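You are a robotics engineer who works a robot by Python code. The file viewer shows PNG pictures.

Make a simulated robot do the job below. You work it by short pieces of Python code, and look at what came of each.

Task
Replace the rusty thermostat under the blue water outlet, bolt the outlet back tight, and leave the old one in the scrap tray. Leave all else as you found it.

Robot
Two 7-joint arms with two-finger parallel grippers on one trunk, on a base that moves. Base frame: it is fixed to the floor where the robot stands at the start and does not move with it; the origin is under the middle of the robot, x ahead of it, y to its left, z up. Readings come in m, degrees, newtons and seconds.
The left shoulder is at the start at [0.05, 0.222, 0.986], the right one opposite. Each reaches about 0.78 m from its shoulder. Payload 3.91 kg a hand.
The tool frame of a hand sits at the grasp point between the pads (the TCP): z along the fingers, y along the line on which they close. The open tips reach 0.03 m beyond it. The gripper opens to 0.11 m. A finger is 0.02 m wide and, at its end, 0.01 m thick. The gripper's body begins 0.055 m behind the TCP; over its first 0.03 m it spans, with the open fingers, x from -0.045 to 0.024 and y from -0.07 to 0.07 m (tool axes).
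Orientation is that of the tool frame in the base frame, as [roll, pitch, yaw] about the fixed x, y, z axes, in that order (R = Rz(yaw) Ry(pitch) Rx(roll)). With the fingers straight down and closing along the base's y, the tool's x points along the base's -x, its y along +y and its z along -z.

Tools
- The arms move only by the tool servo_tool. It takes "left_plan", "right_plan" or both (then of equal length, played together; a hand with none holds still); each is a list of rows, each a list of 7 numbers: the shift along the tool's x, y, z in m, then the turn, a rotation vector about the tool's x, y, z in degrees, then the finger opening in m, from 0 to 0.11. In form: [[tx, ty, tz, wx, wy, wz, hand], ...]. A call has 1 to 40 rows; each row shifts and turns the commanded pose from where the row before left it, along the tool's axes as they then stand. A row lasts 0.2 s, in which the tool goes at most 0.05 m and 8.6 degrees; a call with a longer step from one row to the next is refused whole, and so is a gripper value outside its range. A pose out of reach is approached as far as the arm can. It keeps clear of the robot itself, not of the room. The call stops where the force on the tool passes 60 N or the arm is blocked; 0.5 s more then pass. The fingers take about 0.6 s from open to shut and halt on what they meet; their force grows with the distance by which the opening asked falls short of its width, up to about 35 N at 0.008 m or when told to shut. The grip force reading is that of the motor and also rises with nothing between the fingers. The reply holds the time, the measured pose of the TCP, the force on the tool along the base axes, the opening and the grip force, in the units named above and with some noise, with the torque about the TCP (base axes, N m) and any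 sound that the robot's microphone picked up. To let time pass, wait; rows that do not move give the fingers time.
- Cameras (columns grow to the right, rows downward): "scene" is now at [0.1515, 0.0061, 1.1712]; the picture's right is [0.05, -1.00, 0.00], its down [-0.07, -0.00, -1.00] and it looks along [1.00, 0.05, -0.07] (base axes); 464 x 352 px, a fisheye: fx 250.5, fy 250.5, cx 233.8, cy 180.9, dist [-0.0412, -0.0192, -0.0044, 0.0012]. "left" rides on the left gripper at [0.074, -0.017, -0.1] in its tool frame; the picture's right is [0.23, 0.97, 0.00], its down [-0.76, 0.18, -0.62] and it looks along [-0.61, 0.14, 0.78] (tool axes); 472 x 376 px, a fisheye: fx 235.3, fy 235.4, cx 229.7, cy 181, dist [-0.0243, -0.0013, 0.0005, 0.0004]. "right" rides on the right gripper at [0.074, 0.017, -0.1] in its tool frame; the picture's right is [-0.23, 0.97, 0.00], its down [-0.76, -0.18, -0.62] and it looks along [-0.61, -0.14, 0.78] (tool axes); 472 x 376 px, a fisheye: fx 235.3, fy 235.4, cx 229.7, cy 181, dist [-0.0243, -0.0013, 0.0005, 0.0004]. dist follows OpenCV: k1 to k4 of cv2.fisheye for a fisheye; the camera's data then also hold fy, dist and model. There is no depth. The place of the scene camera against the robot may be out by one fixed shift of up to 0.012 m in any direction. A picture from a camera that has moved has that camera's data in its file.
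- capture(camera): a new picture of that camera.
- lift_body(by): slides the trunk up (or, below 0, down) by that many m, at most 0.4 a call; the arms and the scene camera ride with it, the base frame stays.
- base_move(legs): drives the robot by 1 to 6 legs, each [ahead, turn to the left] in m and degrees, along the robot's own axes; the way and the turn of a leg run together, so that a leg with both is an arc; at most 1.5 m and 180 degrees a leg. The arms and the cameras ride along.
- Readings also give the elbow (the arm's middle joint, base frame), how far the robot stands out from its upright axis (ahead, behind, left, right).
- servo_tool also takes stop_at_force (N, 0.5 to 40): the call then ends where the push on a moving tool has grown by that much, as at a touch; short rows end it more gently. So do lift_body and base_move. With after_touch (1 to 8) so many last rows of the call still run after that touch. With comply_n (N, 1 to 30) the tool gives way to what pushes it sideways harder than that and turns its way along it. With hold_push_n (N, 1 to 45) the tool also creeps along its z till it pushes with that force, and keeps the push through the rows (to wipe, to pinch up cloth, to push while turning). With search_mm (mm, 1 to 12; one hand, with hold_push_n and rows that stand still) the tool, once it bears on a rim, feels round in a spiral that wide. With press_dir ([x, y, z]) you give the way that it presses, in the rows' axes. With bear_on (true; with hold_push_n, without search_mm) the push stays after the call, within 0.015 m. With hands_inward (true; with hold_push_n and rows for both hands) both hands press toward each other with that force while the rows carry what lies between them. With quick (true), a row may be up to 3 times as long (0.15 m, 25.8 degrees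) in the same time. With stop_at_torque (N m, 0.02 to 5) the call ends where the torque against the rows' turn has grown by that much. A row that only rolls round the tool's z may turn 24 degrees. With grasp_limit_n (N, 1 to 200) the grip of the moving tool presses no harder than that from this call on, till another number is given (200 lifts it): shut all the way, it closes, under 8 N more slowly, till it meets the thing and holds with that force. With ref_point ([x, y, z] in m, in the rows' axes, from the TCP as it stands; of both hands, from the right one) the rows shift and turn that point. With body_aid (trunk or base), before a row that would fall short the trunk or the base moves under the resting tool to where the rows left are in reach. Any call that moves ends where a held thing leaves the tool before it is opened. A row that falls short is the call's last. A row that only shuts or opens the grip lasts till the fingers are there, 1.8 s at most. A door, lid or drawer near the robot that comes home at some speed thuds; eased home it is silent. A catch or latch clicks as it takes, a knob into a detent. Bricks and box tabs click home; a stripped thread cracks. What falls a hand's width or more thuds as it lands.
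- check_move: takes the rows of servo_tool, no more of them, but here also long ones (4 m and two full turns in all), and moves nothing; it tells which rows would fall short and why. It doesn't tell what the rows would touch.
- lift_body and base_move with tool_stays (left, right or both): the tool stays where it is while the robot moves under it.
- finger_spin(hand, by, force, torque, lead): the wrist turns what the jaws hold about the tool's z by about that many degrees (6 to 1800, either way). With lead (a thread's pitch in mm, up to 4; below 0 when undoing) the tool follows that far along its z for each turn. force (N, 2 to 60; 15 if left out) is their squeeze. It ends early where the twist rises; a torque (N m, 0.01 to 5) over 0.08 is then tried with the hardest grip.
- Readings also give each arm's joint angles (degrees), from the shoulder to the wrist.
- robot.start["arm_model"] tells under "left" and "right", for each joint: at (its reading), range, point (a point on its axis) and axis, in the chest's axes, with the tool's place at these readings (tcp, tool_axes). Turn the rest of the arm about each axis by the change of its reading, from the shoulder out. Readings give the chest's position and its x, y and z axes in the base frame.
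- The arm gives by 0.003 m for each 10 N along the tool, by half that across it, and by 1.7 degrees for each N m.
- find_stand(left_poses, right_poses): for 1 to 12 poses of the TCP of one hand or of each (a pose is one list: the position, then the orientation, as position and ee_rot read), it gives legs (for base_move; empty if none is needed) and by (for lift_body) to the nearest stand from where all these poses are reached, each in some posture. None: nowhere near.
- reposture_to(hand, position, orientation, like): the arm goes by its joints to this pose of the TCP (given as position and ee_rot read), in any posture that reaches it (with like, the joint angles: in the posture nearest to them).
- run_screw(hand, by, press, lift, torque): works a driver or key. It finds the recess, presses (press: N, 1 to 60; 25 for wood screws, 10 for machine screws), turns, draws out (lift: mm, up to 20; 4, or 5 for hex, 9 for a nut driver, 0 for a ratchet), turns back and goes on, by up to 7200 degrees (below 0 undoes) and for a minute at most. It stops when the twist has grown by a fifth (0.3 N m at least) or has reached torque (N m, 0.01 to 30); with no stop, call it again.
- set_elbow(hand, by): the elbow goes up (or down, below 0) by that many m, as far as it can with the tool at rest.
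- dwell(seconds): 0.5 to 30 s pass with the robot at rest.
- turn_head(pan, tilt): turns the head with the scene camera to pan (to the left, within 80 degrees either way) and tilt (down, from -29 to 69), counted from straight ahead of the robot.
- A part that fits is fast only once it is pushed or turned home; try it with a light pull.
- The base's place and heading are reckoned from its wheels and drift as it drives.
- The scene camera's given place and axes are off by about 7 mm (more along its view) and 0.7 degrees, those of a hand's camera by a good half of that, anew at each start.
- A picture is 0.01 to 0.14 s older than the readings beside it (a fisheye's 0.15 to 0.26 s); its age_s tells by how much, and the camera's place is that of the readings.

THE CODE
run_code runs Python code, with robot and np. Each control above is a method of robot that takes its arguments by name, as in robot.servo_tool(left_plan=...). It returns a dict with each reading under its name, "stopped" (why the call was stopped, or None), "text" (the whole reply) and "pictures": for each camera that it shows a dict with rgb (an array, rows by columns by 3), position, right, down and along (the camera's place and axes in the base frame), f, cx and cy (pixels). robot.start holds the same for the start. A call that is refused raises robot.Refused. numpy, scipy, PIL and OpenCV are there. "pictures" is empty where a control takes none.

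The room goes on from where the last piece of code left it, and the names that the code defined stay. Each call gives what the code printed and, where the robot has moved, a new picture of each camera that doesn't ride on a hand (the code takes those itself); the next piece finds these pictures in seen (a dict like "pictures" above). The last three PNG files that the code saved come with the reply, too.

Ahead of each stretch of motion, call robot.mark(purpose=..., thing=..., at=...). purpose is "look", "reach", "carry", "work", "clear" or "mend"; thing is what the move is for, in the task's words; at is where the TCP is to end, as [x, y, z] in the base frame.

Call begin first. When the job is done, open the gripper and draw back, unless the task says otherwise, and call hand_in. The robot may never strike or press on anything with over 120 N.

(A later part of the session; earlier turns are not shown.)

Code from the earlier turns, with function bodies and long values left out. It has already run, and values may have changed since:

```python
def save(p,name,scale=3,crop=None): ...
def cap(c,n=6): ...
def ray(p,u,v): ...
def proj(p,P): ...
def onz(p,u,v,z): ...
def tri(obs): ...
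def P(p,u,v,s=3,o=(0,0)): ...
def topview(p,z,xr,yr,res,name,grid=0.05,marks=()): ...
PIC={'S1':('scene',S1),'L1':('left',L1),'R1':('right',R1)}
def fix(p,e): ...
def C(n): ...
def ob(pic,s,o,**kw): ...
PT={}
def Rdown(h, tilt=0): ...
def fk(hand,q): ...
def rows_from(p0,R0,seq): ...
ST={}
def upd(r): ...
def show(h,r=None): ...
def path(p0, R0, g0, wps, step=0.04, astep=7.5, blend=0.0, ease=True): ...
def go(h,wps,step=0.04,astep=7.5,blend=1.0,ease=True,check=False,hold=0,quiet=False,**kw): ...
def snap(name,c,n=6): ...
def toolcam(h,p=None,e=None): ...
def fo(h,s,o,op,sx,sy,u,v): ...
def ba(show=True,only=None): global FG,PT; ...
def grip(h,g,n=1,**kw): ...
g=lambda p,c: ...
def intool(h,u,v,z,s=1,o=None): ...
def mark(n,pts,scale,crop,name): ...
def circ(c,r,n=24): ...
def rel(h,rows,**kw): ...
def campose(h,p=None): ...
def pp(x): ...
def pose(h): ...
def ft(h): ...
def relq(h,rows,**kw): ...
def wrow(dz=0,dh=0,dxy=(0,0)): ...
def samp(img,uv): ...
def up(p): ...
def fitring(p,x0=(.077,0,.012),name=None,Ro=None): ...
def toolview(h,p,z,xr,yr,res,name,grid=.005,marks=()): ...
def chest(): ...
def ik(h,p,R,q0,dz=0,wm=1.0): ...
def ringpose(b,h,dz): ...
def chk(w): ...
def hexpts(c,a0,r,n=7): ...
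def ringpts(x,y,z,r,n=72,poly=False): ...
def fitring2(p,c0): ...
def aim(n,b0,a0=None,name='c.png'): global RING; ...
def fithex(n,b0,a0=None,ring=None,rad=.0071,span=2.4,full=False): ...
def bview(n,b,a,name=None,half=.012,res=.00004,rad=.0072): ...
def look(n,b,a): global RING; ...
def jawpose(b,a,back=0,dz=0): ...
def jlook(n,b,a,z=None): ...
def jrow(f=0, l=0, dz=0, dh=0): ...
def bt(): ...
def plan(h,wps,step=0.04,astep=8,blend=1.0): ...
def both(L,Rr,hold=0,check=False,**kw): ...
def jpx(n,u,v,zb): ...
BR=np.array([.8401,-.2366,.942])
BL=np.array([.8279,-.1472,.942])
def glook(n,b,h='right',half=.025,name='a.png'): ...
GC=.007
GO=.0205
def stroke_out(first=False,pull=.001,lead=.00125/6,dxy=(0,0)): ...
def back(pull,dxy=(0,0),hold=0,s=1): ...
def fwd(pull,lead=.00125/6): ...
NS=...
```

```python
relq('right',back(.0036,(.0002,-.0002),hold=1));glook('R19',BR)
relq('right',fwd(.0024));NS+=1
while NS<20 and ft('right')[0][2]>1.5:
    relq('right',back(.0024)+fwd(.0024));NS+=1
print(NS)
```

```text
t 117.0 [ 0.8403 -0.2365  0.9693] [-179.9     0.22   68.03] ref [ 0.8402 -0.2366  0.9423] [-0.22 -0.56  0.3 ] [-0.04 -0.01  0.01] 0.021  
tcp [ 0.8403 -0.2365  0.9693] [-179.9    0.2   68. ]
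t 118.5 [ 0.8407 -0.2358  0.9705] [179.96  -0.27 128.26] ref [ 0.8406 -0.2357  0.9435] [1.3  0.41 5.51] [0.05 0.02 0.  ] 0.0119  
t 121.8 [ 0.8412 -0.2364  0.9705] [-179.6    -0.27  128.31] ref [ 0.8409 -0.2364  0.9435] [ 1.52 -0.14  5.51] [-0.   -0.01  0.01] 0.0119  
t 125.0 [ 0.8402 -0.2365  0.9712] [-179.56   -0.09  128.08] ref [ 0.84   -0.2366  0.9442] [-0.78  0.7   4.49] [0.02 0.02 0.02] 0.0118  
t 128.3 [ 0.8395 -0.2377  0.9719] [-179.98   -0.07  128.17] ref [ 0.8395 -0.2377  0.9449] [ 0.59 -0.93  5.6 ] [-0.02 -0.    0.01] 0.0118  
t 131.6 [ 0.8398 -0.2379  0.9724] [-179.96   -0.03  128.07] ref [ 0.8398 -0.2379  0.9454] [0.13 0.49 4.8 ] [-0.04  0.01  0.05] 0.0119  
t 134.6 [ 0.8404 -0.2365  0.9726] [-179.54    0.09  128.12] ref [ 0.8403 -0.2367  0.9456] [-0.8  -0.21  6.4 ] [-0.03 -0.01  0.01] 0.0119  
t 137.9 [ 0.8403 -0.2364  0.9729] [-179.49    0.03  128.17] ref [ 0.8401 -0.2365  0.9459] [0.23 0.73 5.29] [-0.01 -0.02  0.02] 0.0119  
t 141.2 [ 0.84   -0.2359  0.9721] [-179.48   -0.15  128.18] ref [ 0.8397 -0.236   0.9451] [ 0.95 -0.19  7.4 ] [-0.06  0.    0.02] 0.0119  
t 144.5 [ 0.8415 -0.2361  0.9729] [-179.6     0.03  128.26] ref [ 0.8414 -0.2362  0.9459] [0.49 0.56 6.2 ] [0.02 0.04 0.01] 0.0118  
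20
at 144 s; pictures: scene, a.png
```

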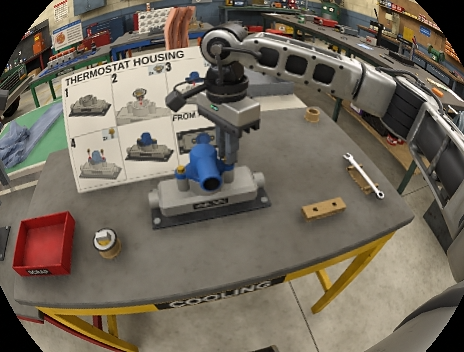

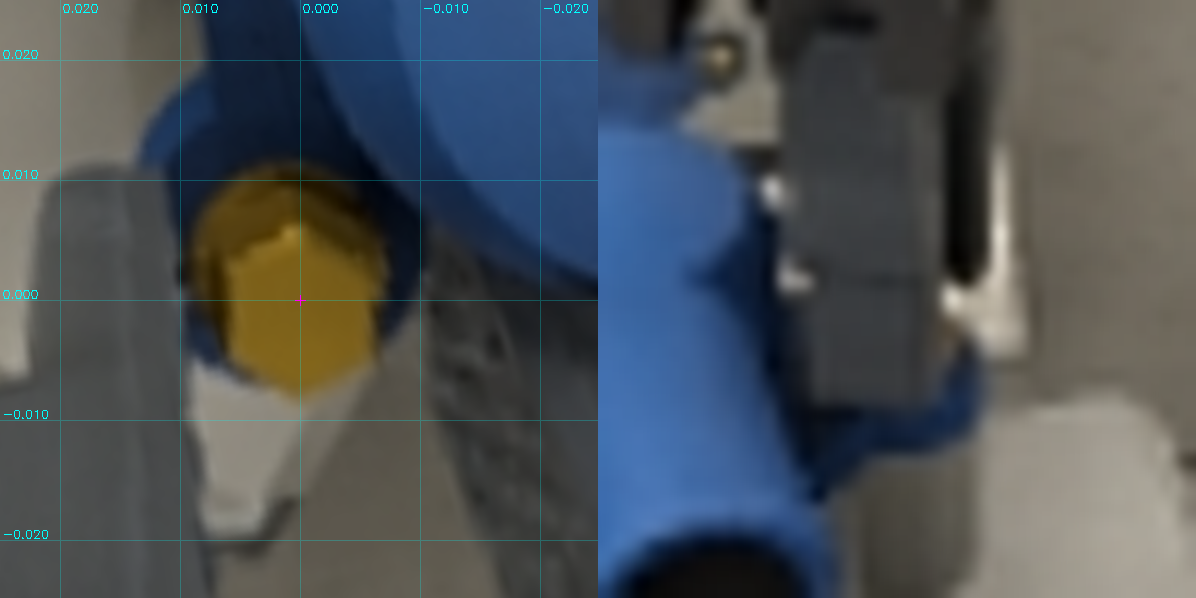

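```python
relq('right',back(.0024,hold=1));glook('R19',BR)
relq('right',fwd(.0022));NS+=1
while NS<32 and ft('right')[0][2]>1.8:
    relq('right',back(.0022)+fwd(.0022));NS+=1
print(NS)
```

```text
t 147.0 [ 0.8405 -0.2362  0.9725] [179.91  -0.11  68.03] ref [ 0.8405 -0.2362  0.9455] [-0.43  0.28 -0.3 ] [0.01 0.01 0.01] 0.0208  
tcp [ 0.8405 -0.2362  0.9725] [179.9  -0.1  68. ]
t 148.5 [ 0.8397 -0.2361  0.9725] [-179.63    0.1   128.26] ref [ 0.8396 -0.2362  0.9455] [ 0.24 -0.43  3.6 ] [ 0.01 -0.04  0.02] 0.0116  
t 151.4 [ 0.8397 -0.2359  0.9726] [-179.46    0.04  128.39] ref [ 0.8395 -0.2361  0.9456] [ 2.71 -3.05  4.13] [-0.    0.05 -0.  ] 0.0117  
t 154.5 [ 0.8414 -0.2369  0.9732] [-179.67   -0.04  128.14] ref [ 0.8413 -0.237   0.9462] [ 1.41 -0.64  5.3 ] [ 0.01 -0.03  0.  ] 0.0117  
t 157.6 [ 0.8411 -0.2358  0.9767] [-179.72    0.15  128.19] ref [ 0.8411 -0.2359  0.9497] [-0.05  0.22 -0.4 ] [-0.04 -0.    0.02] 0.0116  
24
at 158 s; pictures: scene, a.png
```

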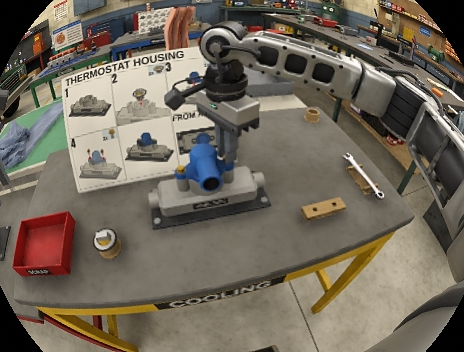

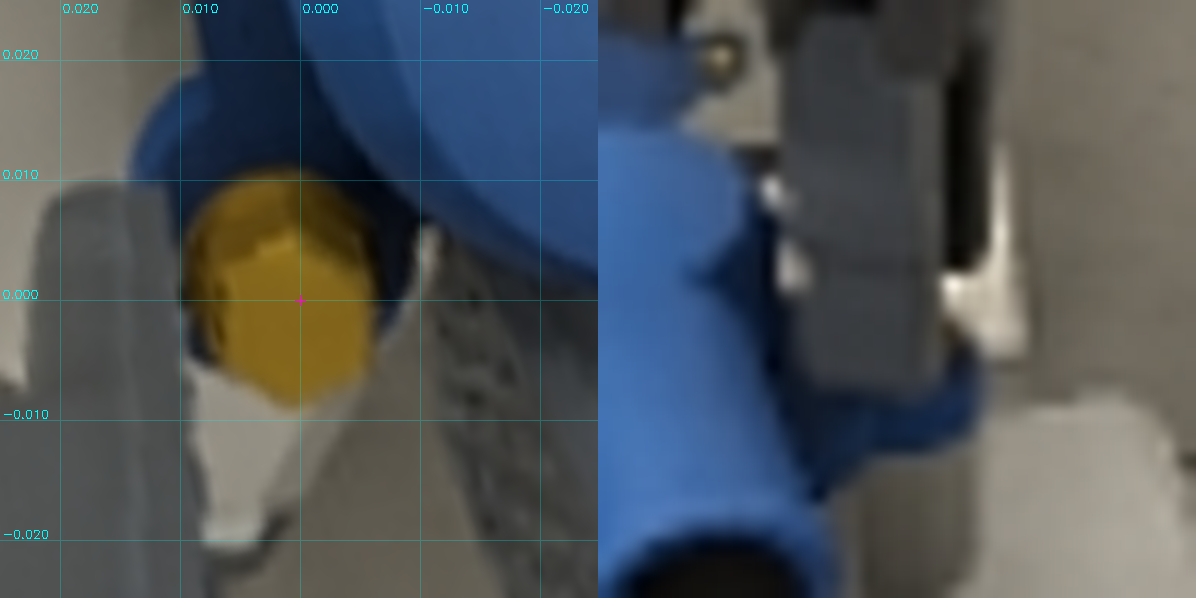

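```python
HR=PT['hR'].copy();HL=PT['hL'].copy();HR[2]=HL[2]=.8546
robot.mark(purpose='carry',thing='the right bolt, to the bolt block',at=list(HR+[0,0,.035]))
r=relq('right',[[0,0,-.004,0,0,0]]*4,stop_at_force=8)
assert not r['stopped']
p,R=pose('right')
go('right',[(p+[0,0,.02],R),(HR+[.01,.03,.12],Rdown(100)),(HR+[0,0,.06],Rdown(98))],hold=2)
glook('R20',HR);save(PIC['R20'][1],'b.png',8,(160,60,300,180))
```

```text
t 158.8 [ 0.8407 -0.2361  0.9911] [-179.79    0.11  127.94] ref [ 0.8406 -0.2362  0.9641] [-0.46  0.27  0.3 ] [ 0.03 -0.02  0.  ] 0.0116  
t 161.3 p [0.772, -0.4571, 0.9138] rot [-179.8, -0.1, 97.9] F [-0.3, 0.7, 0.4] T [-0.01, 0.01, 0.0] open 0.0116 gf 20.2 
  q [73.8, 70.6, -77.5, 114.9, -95.8, 89.7, -46.8] chest z 1.1365 stopped None
  >> left_mean force: [0.12, 0.31, -0.46]
  >> right_mean force: [0.52, 0.11, -0.15]
  >> right joints allow a turn about the tool's z of: [220.0, -120.0]
tcp [ 0.771  -0.4577  0.9156] [-179.9   -0.3   98. ]
at 161 s; pictures: scene, a.png, b.png
```

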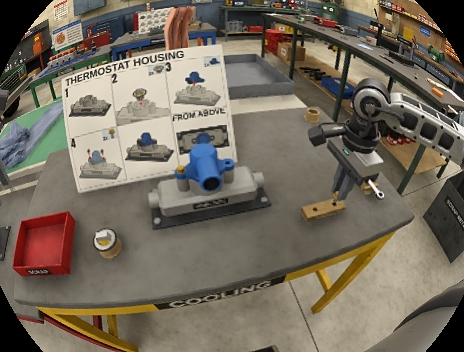

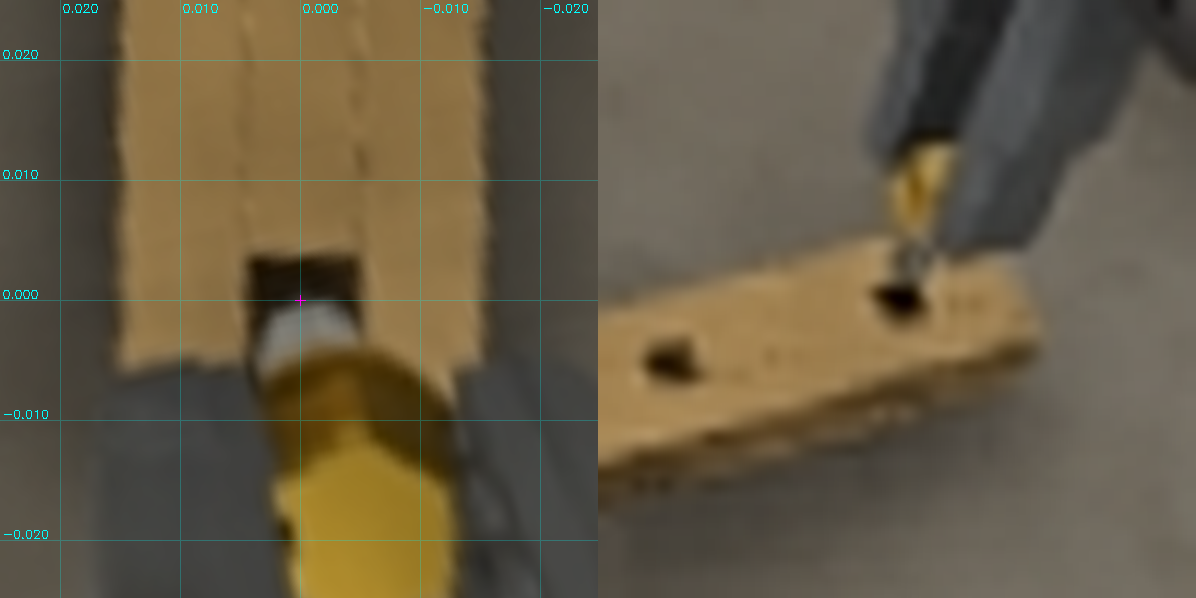

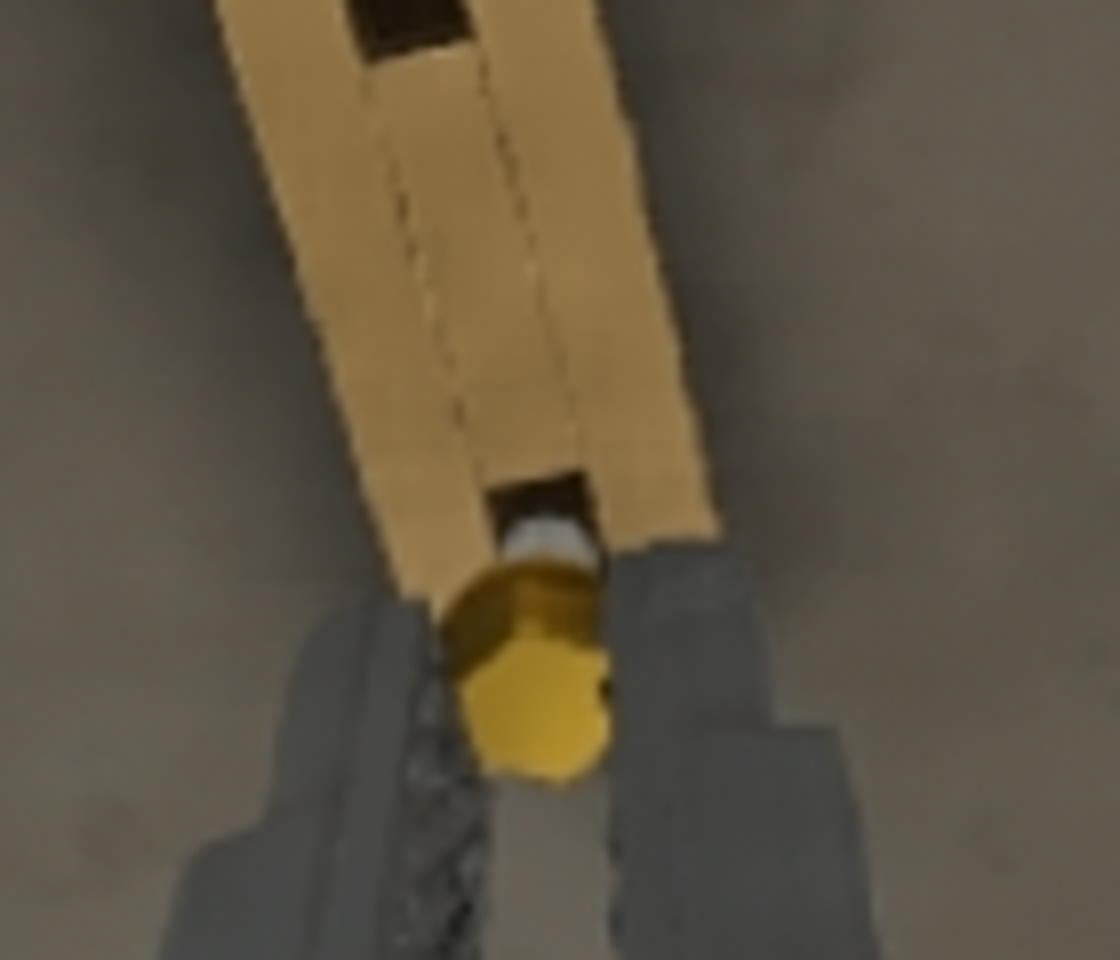

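```python
print(intool('right',538,712,.024,8,(160,60)))
r=relq('right',[[-.001,-.0005,.003,0,0,0],[0,0,.003,0,0,0]]+[[0,0,.002,0,0,0]]*4+[[0,0,.003,0,0,0]]*4,stop_at_force=4)
glook('R20',HR)
```

```text
[ 0.0012 -0.0001  0.024 ]
t 163.9 [ 0.769  -0.46    0.8951] [-179.82   -0.22   98.07] ref [ 0.7689 -0.4599  0.8681] [ 0.3   0.04 -1.  ] [ 0.04 -0.01 -0.03] 0.0116 stopped in row 10 (right hand): the force on the tool changed by as much as was asked; the commanded pose now lies on the row's line, as far along as the tool got 
tcp [ 0.769  -0.46    0.8951] [-179.8   -0.2   98.1]
at 164 s; pictures: scene, a.png
```

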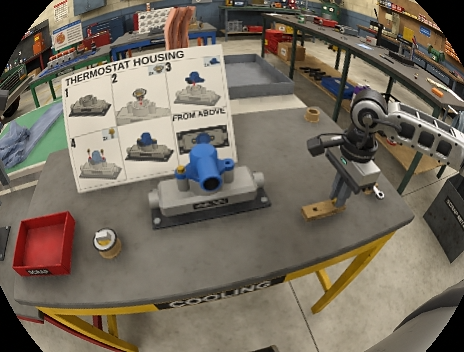

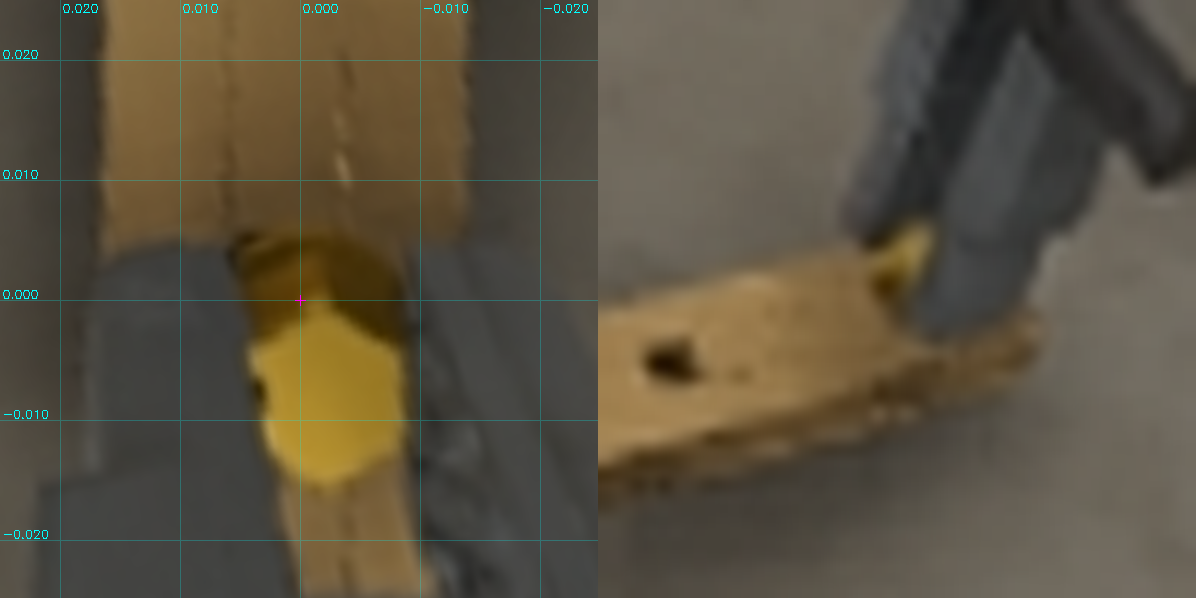

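```python
robot.mark(purpose='clear',thing='the right bolt',at=list(HR+[0,0,.07]))
relq('right',[[0]*6+[GO]]);glook('R21',HR+[0,0,.014],name='b.png')
robot.mark(purpose='reach',thing='the left bolt of the outlet',at=list(BL+[0,0,.025]))
p,R=pose('right')
go('right',[(p+[0,0,.04],R),([.80,-.30,1.025],Rdown(90)),(BL+[0,.002,.088],Rdown(75)),(BL+[0,0,.05],Rdown(72.4)),(BL+[0,0,.034],Rdown(72.4))],hold=2,blend=.6)
glook('R22',BL)
```

```text
t 164.4 [ 0.7688 -0.46    0.895 ] [-179.8    -0.21   98.06] ref [ 0.7687 -0.4599  0.868 ] [ 0.11  0.19 -0.35] [ 0.   -0.03 -0.01] 0.0208  
tcp [ 0.7688 -0.46    0.895 ] [-179.8   -0.2   98.1]
t 167.5 p [0.8307, -0.1461, 0.9755] rot [180.0, 0.2, 72.4] F [0.4, -0.1, -0.3] T [-0.01, -0.01, -0.05] open 0.0208 gf 0.1 
  q [90.9, 11.5, -85.9, 76.8, -90.2, 94.6, 0.4] chest z 1.1369 stopped None
  >> left_mean force: [0.15, -0.18, -0.33]
  >> right_mean force: [-0.08, 0.47, -0.3]
  >> right joints allow a turn about the tool's z of: [170.0, -170.0]
tcp [ 0.8289 -0.1466  0.9753] [179.9   0.1  72.4]
at 168 s; pictures: scene, b.png, a.png
```

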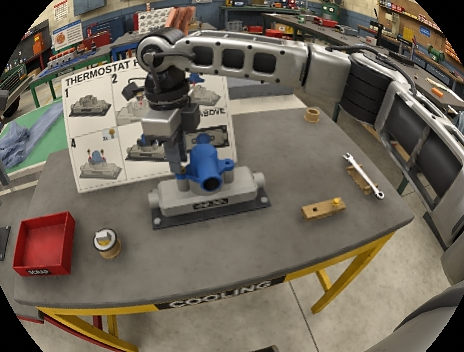

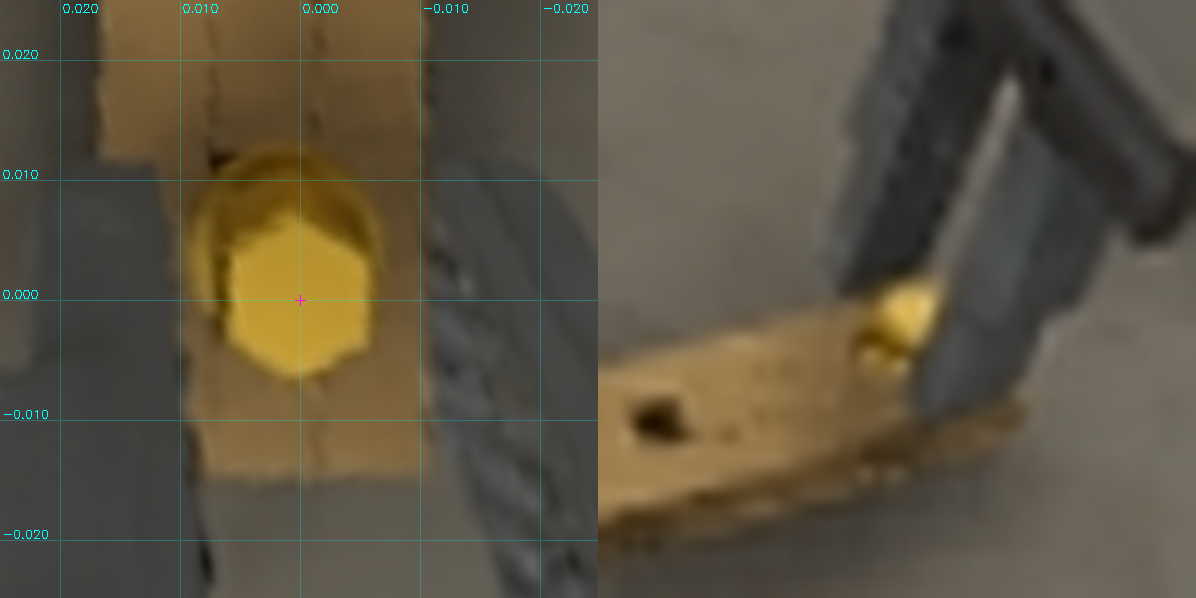

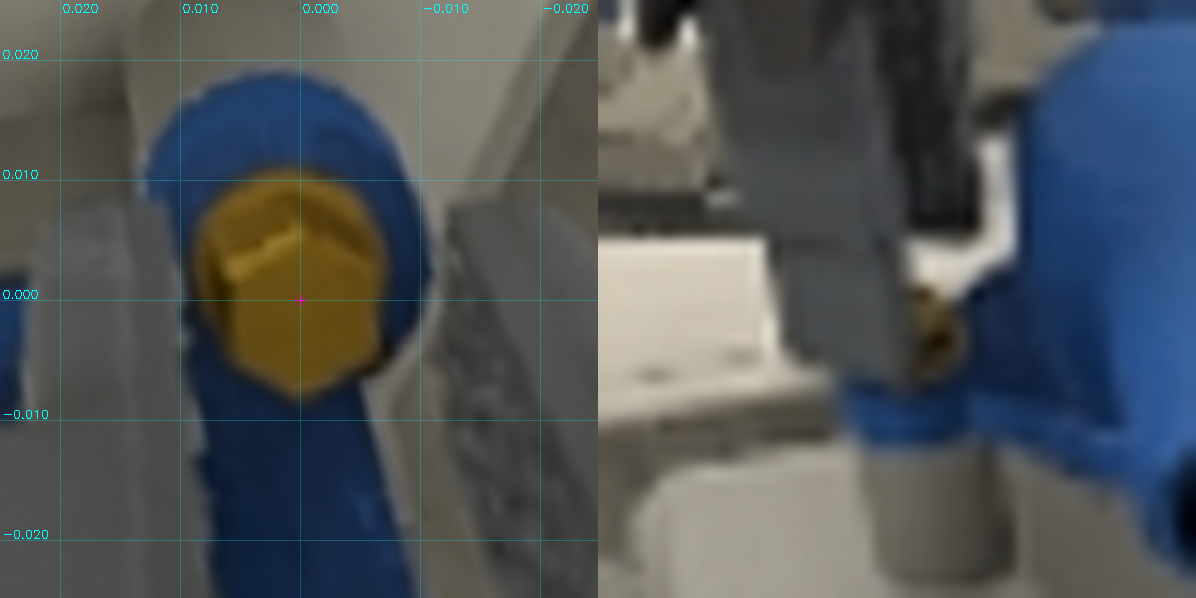

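```python
relq('right',[[-.0012,-.0003,.002,0,0,0],[0,0,.0045,0,0,0],[0,0,.002,0,0,0]])
robot.mark(purpose='work',thing='the left bolt of the outlet',at=list(BL+[0,0,.03]))
relq('right',[[0]*6+[GC]]+[[0,0,-.0001,0,0,-55.6/3,GC]]*3+(back(0)+fwd(0))*4);NS=5
for k in range(4):
    assert np.linalg.norm(ft('right')[0])<9 and .0105<ST['right_opening']<.013
    relq('right',(back(0)+fwd(0))*4);NS+=4
relq('right',back(0)+fwd(.0022));NS+=1
while NS<28 and ft('right')[0][2]>1.8:
    relq('right',back(.0022)+fwd(.0022));NS+=1
print(NS);glook('R22',BL)
```

```text
t 168.4 [ 0.8275 -0.1472  0.9686] [179.96   0.02  72.53] ref [ 0.8276 -0.1473  0.9416] [-0.11 -0.7   0.4 ] [ 0.03  0.   -0.  ] 0.0208  
t 179.4 [ 0.8279 -0.1476  0.9682] [-179.86    0.02  128.05] ref [ 0.8279 -0.1477  0.9412] [ 1.91 -2.44  0.11] [ 0.05  0.07 -0.01] 0.0122  
t 190.3 [ 0.8274 -0.1474  0.9704] [179.95   0.15 128.04] ref [ 0.8275 -0.1474  0.9434] [0.86 0.04 0.3 ] [ 0.01 -0.01  0.02] 0.0122  
t 200.4 [ 0.8281 -0.1476  0.9705] [179.84   0.01 128.1 ] ref [ 0.8281 -0.1475  0.9435] [ 0.49 -0.63  0.3 ] [-0.    0.04  0.06] 0.0122  
t 210.2 [ 0.8282 -0.1476  0.9719] [-179.99   -0.04  128.1 ] ref [ 0.8282 -0.1476  0.9449] [ 0.54 -0.21 -0.4 ] [-0.07  0.01  0.01] 0.0122  
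t 220.3 [ 0.827  -0.148   0.9739] [179.9   -0.05 128.32] ref [ 0.827  -0.148   0.9469] [-0.09  0.44  0.2 ] [0.01 0.01 0.  ] 0.0122  
t 223.1 [ 0.8282 -0.1474  0.974 ] [179.87   0.03 128.26] ref [ 0.8283 -0.1474  0.947 ] [0.94 0.09 5.1 ] [-0.02 -0.    0.02] 0.0122  
t 226.5 [ 0.827  -0.1464  0.9736] [-179.8    -0.03  128.3 ] ref [ 0.8269 -0.1464  0.9466] [ 1.36 -2.35  6.01] [0.05 0.05 0.02] 0.0122  
t 229.8 [ 0.8266 -0.1476  0.9762] [179.71   0.08 128.23] ref [ 0.8267 -0.1476  0.9492] [1.39 0.33 1.  ] [-0.04 -0.    0.01] 0.0122  
24
tcp [ 0.8266 -0.1476  0.9762] [179.7   0.1 128.2]
at 230 s; pictures: scene, a.png
```

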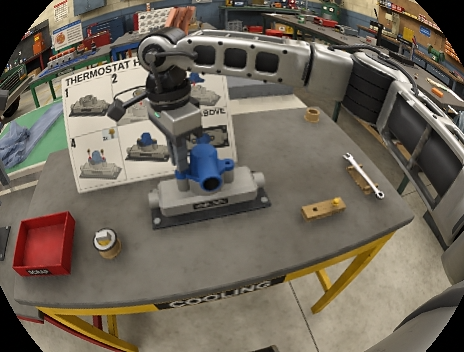

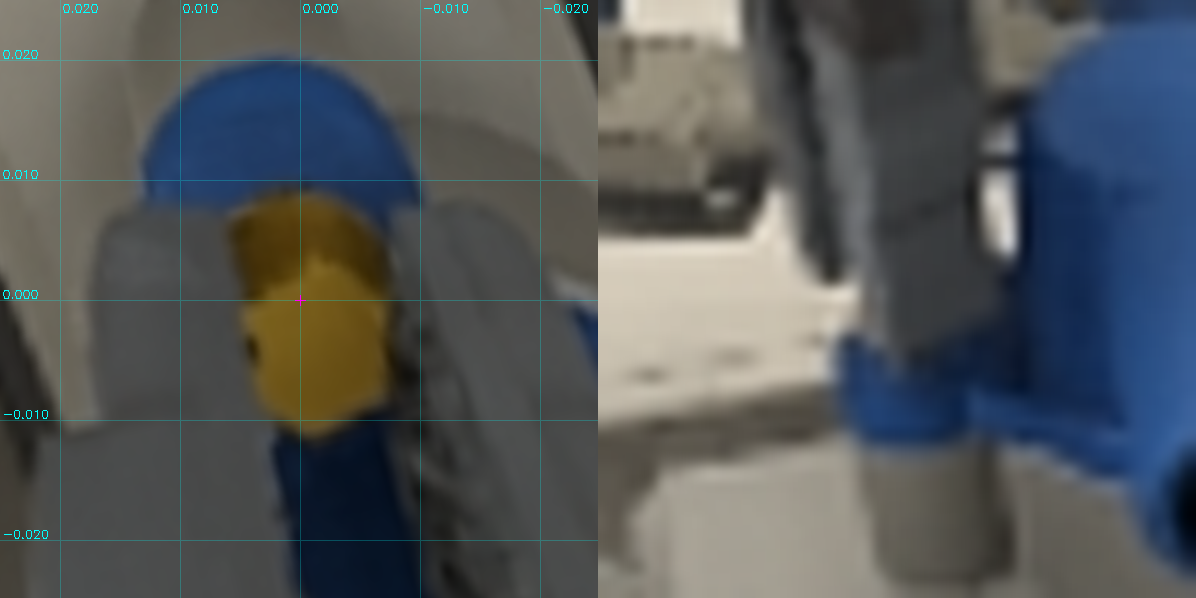

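```python
robot.mark(purpose='carry',thing='the left bolt, to the bolt block',at=list(HL+[0,0,.039]))
r=relq('right',[[0,0,-.004,0,0,0]]*4,stop_at_force=8)
assert not r['stopped']
p,R=pose('right')
go('right',[([p[0],p[1],1.05],R),([.80,-.29,1.045],Rdown(108)),(HL+[.0,.005,.11],Rdown(98)),(HL+[0,0,.06],Rdown(98))],hold=2,blend=.6)
glook('R23',HL)
```

```text
t 231.1 [ 0.8284 -0.1473  0.9925] [179.65  -0.03 128.02] ref [ 0.8285 -0.1472  0.9655] [ 1.4  -0.81  0.3 ] [-0.01 -0.02  0.02] 0.0122  
t 233.9 p [0.7653, -0.4091, 0.9163] rot [-180.0, 0.4, 97.9] F [-0.4, -0.8, 0.7] T [0.03, 0.02, 0.0] open 0.0121 gf 20.7 
  q [83.2, 64.1, -88.3, 117.7, -94.8, 87.8, -36.7] chest z 1.1369 stopped None
  >> left_mean force: [-0.11, 0.52, -0.16]
  >> right_mean force: [0.27, -0.03, -0.47]
  >> right joints allow a turn about the tool's z of: [210.0, -130.0]
tcp [ 0.7617 -0.4095  0.9156] [-179.9    0.3   98. ]
at 234 s; pictures: scene, a.png
```

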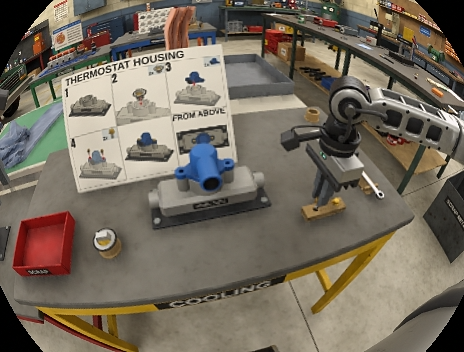

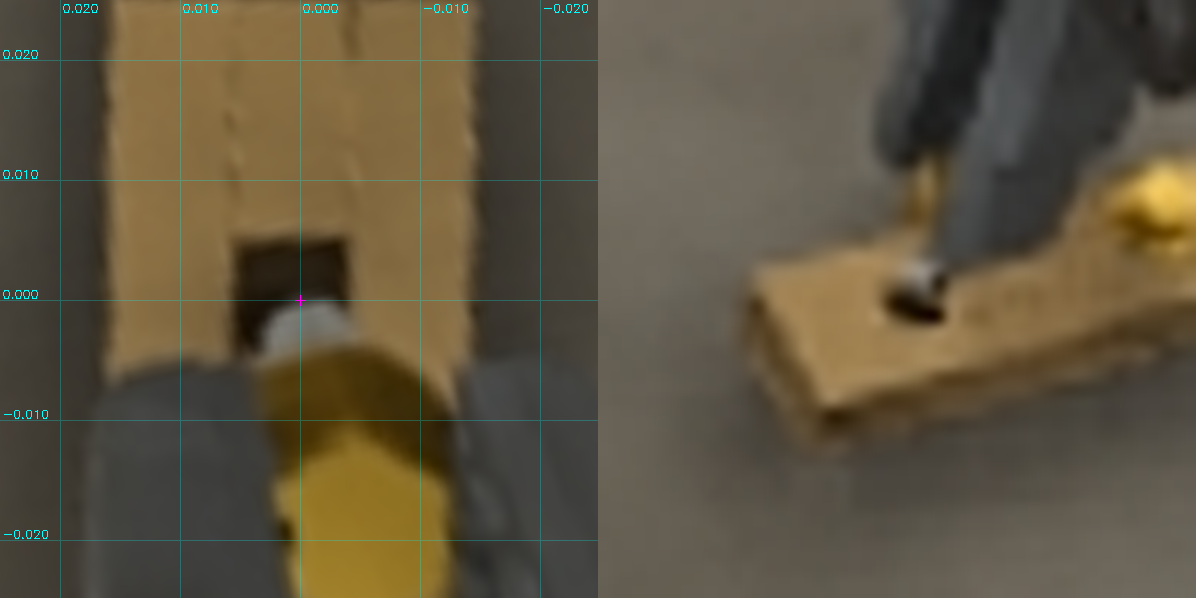

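```python
r=relq('right',[[.0003,.0005,.003,0,0,0],[0,0,.003,0,0,0]]+[[0,0,.002,0,0,0]]*4+[[0,0,.003,0,0,0]]*2+[[0,0,.0015,0,0,0]],stop_at_force=4)
assert pose('right')[0][2]<.899
robot.mark(purpose='clear',thing='the left bolt',at=list(HL+[0,0,.07]))
relq('right',[[0]*6+[GO]]);glook('R24',HL+[0,0,.014],name='b.png')
OC=(BL+BR)/2;OH=7.8
robot.mark(purpose='reach',thing='the blue water outlet',at=[OC[0],OC[1],.972])
p,R=pose('right')
go('right',[(p+[0,0,.04],R,GO),([.79,-.33,1.02],Rdown(55),.055),([OC[0],OC[1]-.003,1.035],Rdown(12),.07),([OC[0],OC[1],1.008],Rdown(OH),.07)],hold=2,blend=.6,astep=8)
glook('R25',[OC[0],OC[1],.972],half=.06);save(PIC['R25'][1],'c.png',3)
```

```text
t 236.5 [ 0.7623 -0.4093  0.8963] [-179.99    0.37   97.93] ref [ 0.7624 -0.4095  0.8693] [-0.71  0.81  0.6 ] [ 0.03 -0.04 -0.  ] 0.0121 stopped in row 9 (right hand): the force on the tool changed by as much as was asked; the commanded pose now lies on the row's line, as far along as the tool got 
t 237.1 [ 0.7623 -0.4094  0.8962] [-179.98    0.38   97.92] ref [ 0.7623 -0.4096  0.8692] [0.09 0.14 0.05] [-0.01 -0.   -0.03] 0.0208  
tcp [ 0.7623 -0.4094  0.8962] [-180.     0.4   97.9]
t 240.5 p [0.8344, -0.1899, 1.0075] rot [180.0, 0.1, 7.7] F [0.5, 0.5, -0.2] T [-0.02, 0.01, 0.03] open 0.0699 gf 0.2 
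  q [95.1, 19.0, -85.6, 81.7, -86.0, 96.9, 62.9] chest z 1.1367 stopped None
  >> left_mean force: [0.01, -0.05, 0.33]
  >> right_mean force: [0.13, 0.18, -0.58]
  >> right joints allow a turn about the tool's z of: [110.0, -230.0]
tcp [ 0.8334 -0.1907  1.0092] [179.9   0.    7.8]
at 241 s; pictures: scene, b.png, a.png, c.png
```

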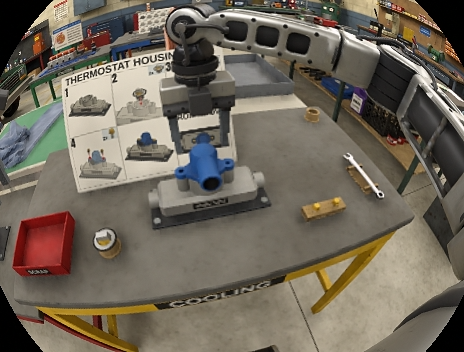

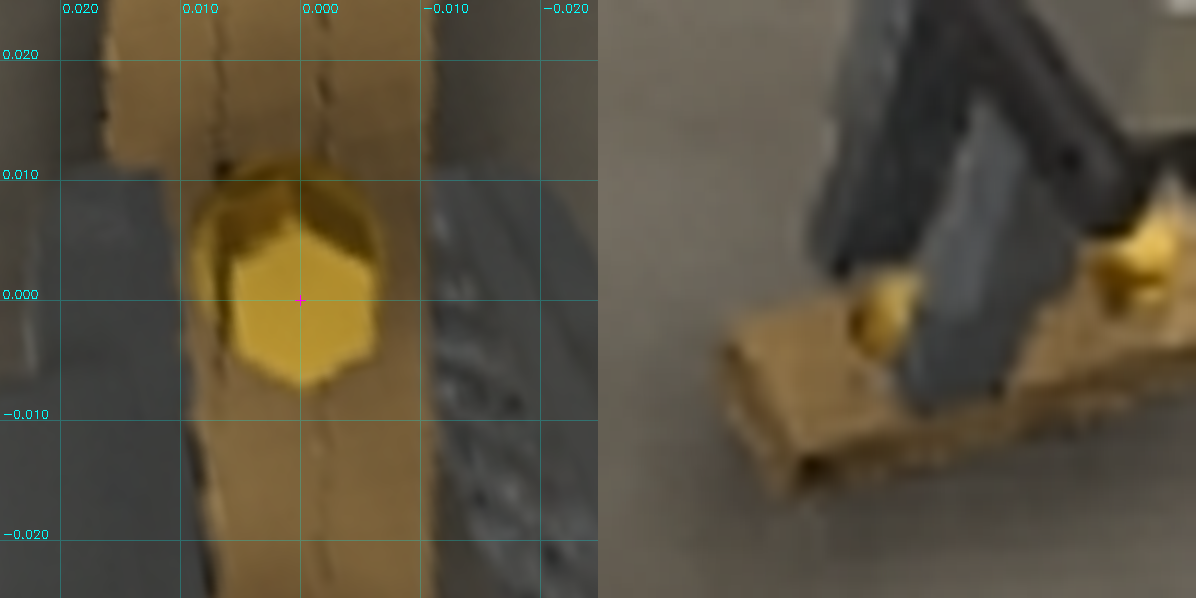

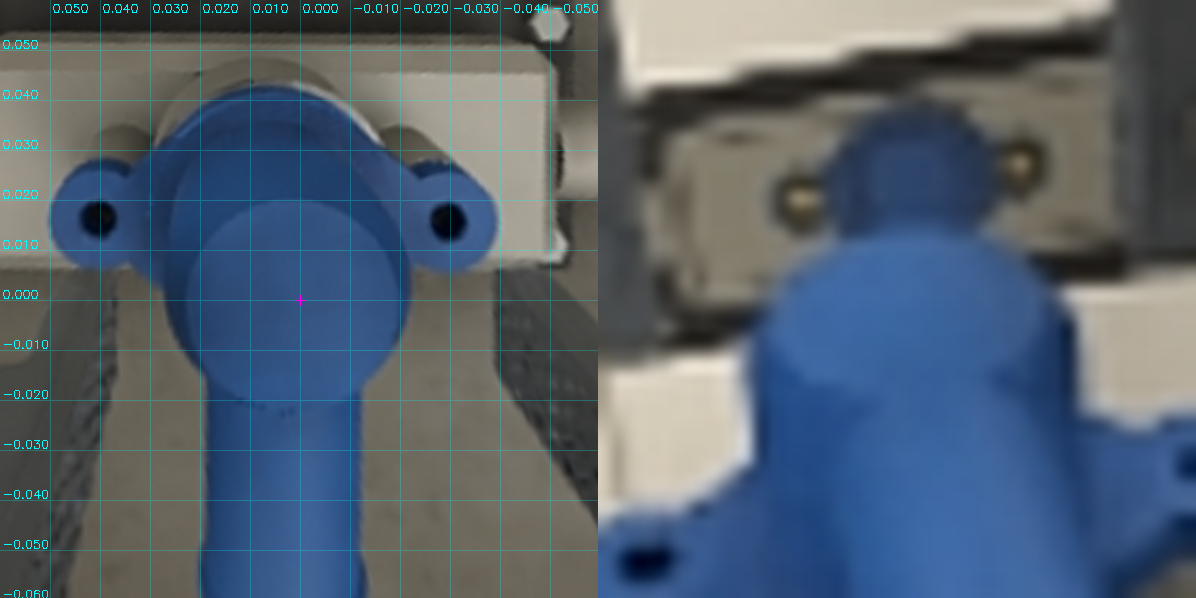

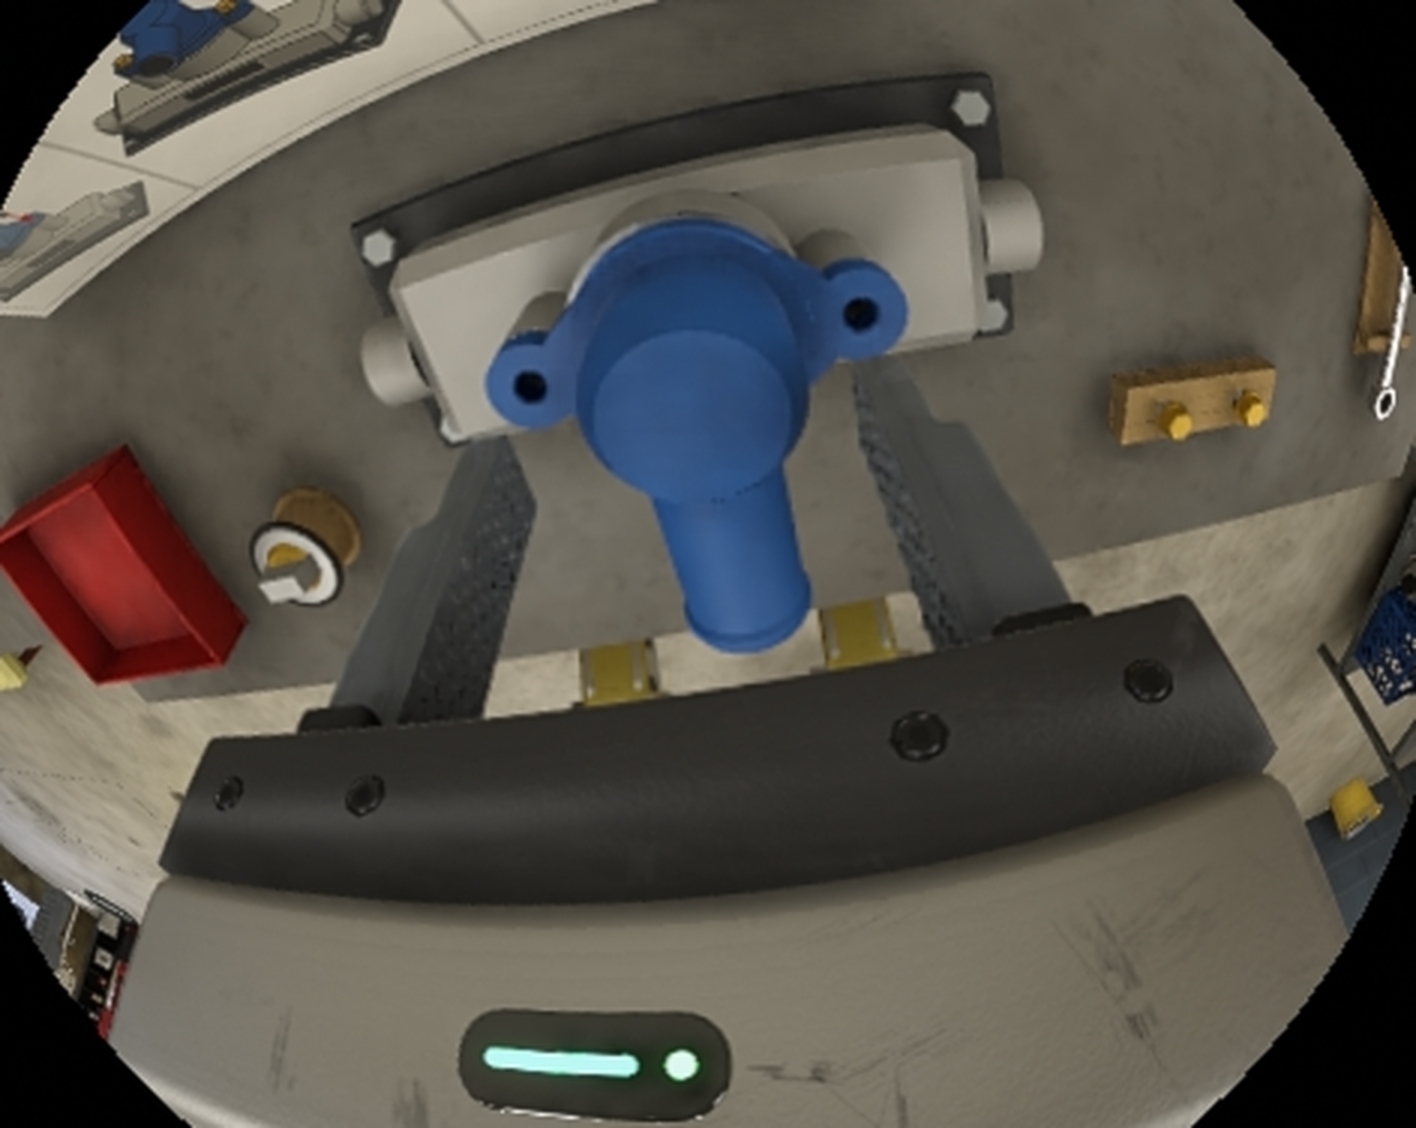

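```python
relq('right',[[-.0005,.0007,.006,0,0,0],[-.0005,.0007,.014,0,0,0],[0,0,.013,0,0,0],[0,0,.006,0,0,0],[0]*6,[0]*6])
snap('R26','right',6)
relq('right',[[0]*6+[.038]]*2);print(ST['right_gripper_force'])
glook('R27',[OC[0],OC[1],.934],half=.065);save(PIC['R27'][1],'c.png',3);OP=campose('right',PIC['R27'][1]);S27=snap('S27','scene',6)
```

```text
t 241.8 [ 0.8314 -0.1928  0.9694] [179.89   0.04   7.86] ref [ 0.8314 -0.1928  0.9424] [-0.04 -0.01  0.23] [0.03 0.03 0.01] 0.0699  
t 242.6 [ 0.8314 -0.1927  0.9695] [179.89   0.05   7.88] ref [ 0.8314 -0.1928  0.9425] [ 0.11 -0.12 -0.23] [ 0.05  0.06 -0.01] 0.0514  
35.1
tcp [ 0.8314 -0.1927  0.9695] [179.9   0.    7.9]
at 243 s; pictures: scene, a.png, c.png
```

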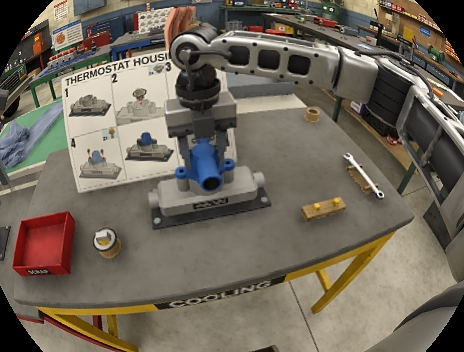

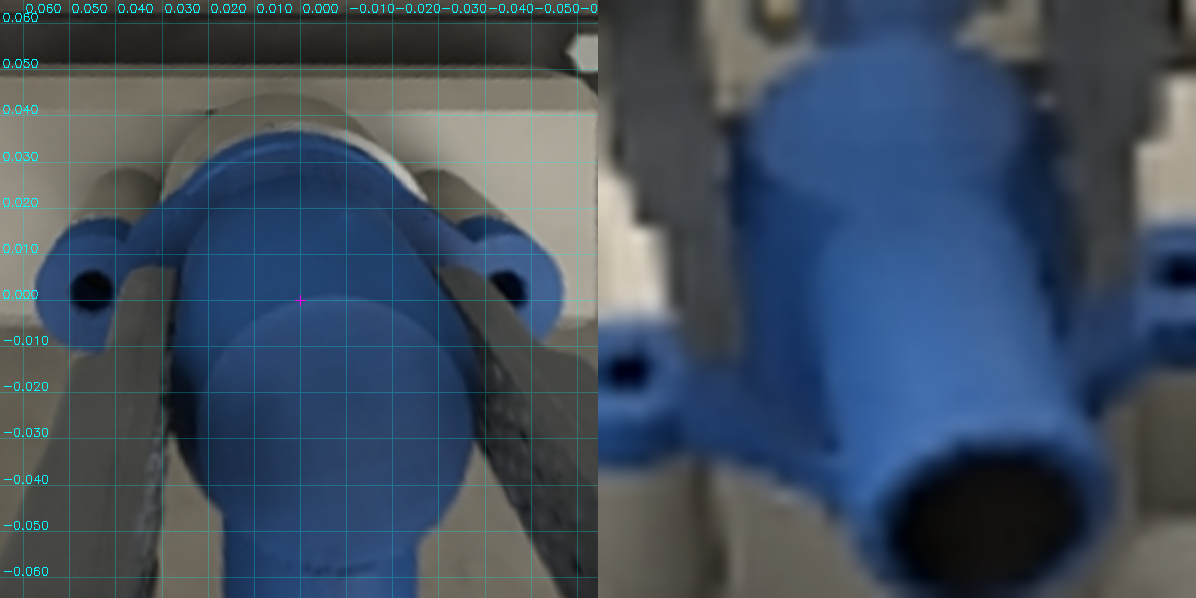

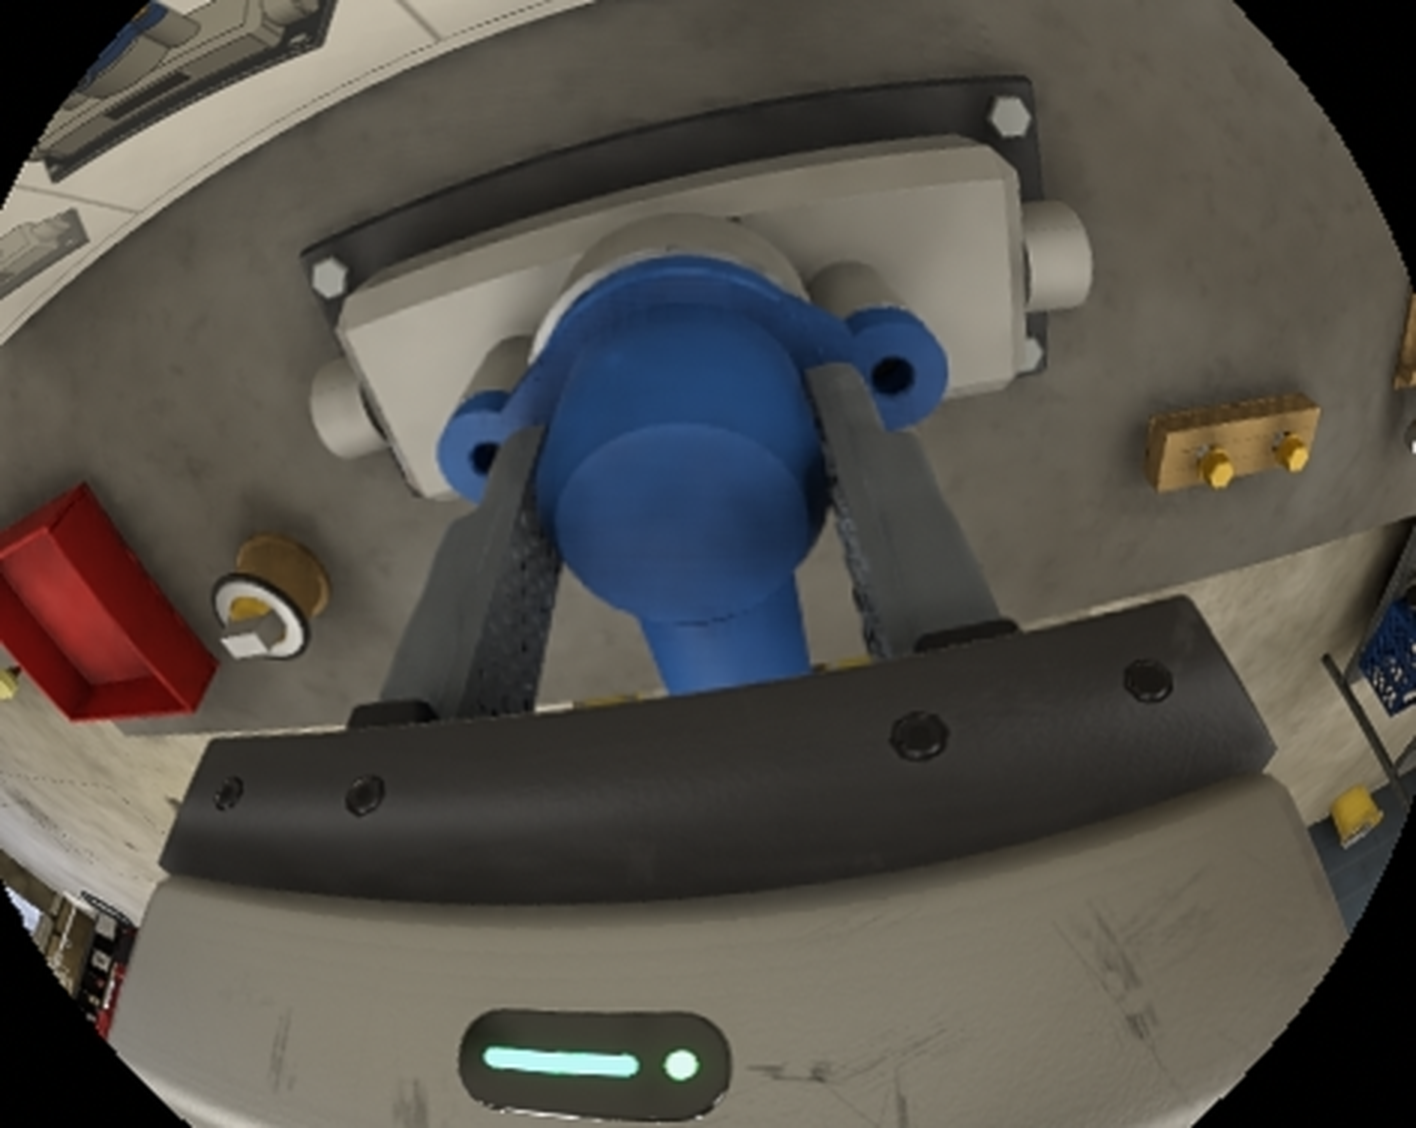

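```python
OW=np.array([.835,-.44,1.02])
robot.mark(purpose='carry',thing='the blue water outlet, off the housing',at=list(OW))
r=relq('right',[[0,0,-.002,0,0,0]]+[[0,0,-.005,0,0,0]]*4,stop_at_force=15)
assert not r['stopped']
p,R=pose('right')
go('right',[([p[0],p[1],1.02],R),(OW,R)],hold=2,blend=.5)
S5=snap('S5','scene',8);snap('R28','right',6)
save(S5,'a.png',14,(165,135,245,200));save(PIC['R28'][1],'c.png',3)
```

```text
t 244.1 [ 0.8338 -0.1933  0.9924] [179.84   0.1    7.82] ref [ 0.8338 -0.1934  0.9654] [-0.85 -0.43  3.2 ] [-0.02  0.06 -0.02] 0.0514  
t 246.4 p [0.837, -0.4388, 1.0182] rot [179.9, 0.1, 7.8] F [1.0, 0.9, -3.4] T [0.0, -0.03, 0.01] open 0.0514 gf 35.4 
  q [95.5, 58.6, -83.8, 97.5, -85.7, 100.5, 39.2] chest z 1.1364 stopped None
  >> left_mean force: [0.25, -0.29, 0.5]
  >> right_mean force: [0.07, -0.11, -3.23]
  >> right joints allow a turn about the tool's z of: [130.0, -210.0]
at 246 s; pictures: scene, a.png, c.png
```

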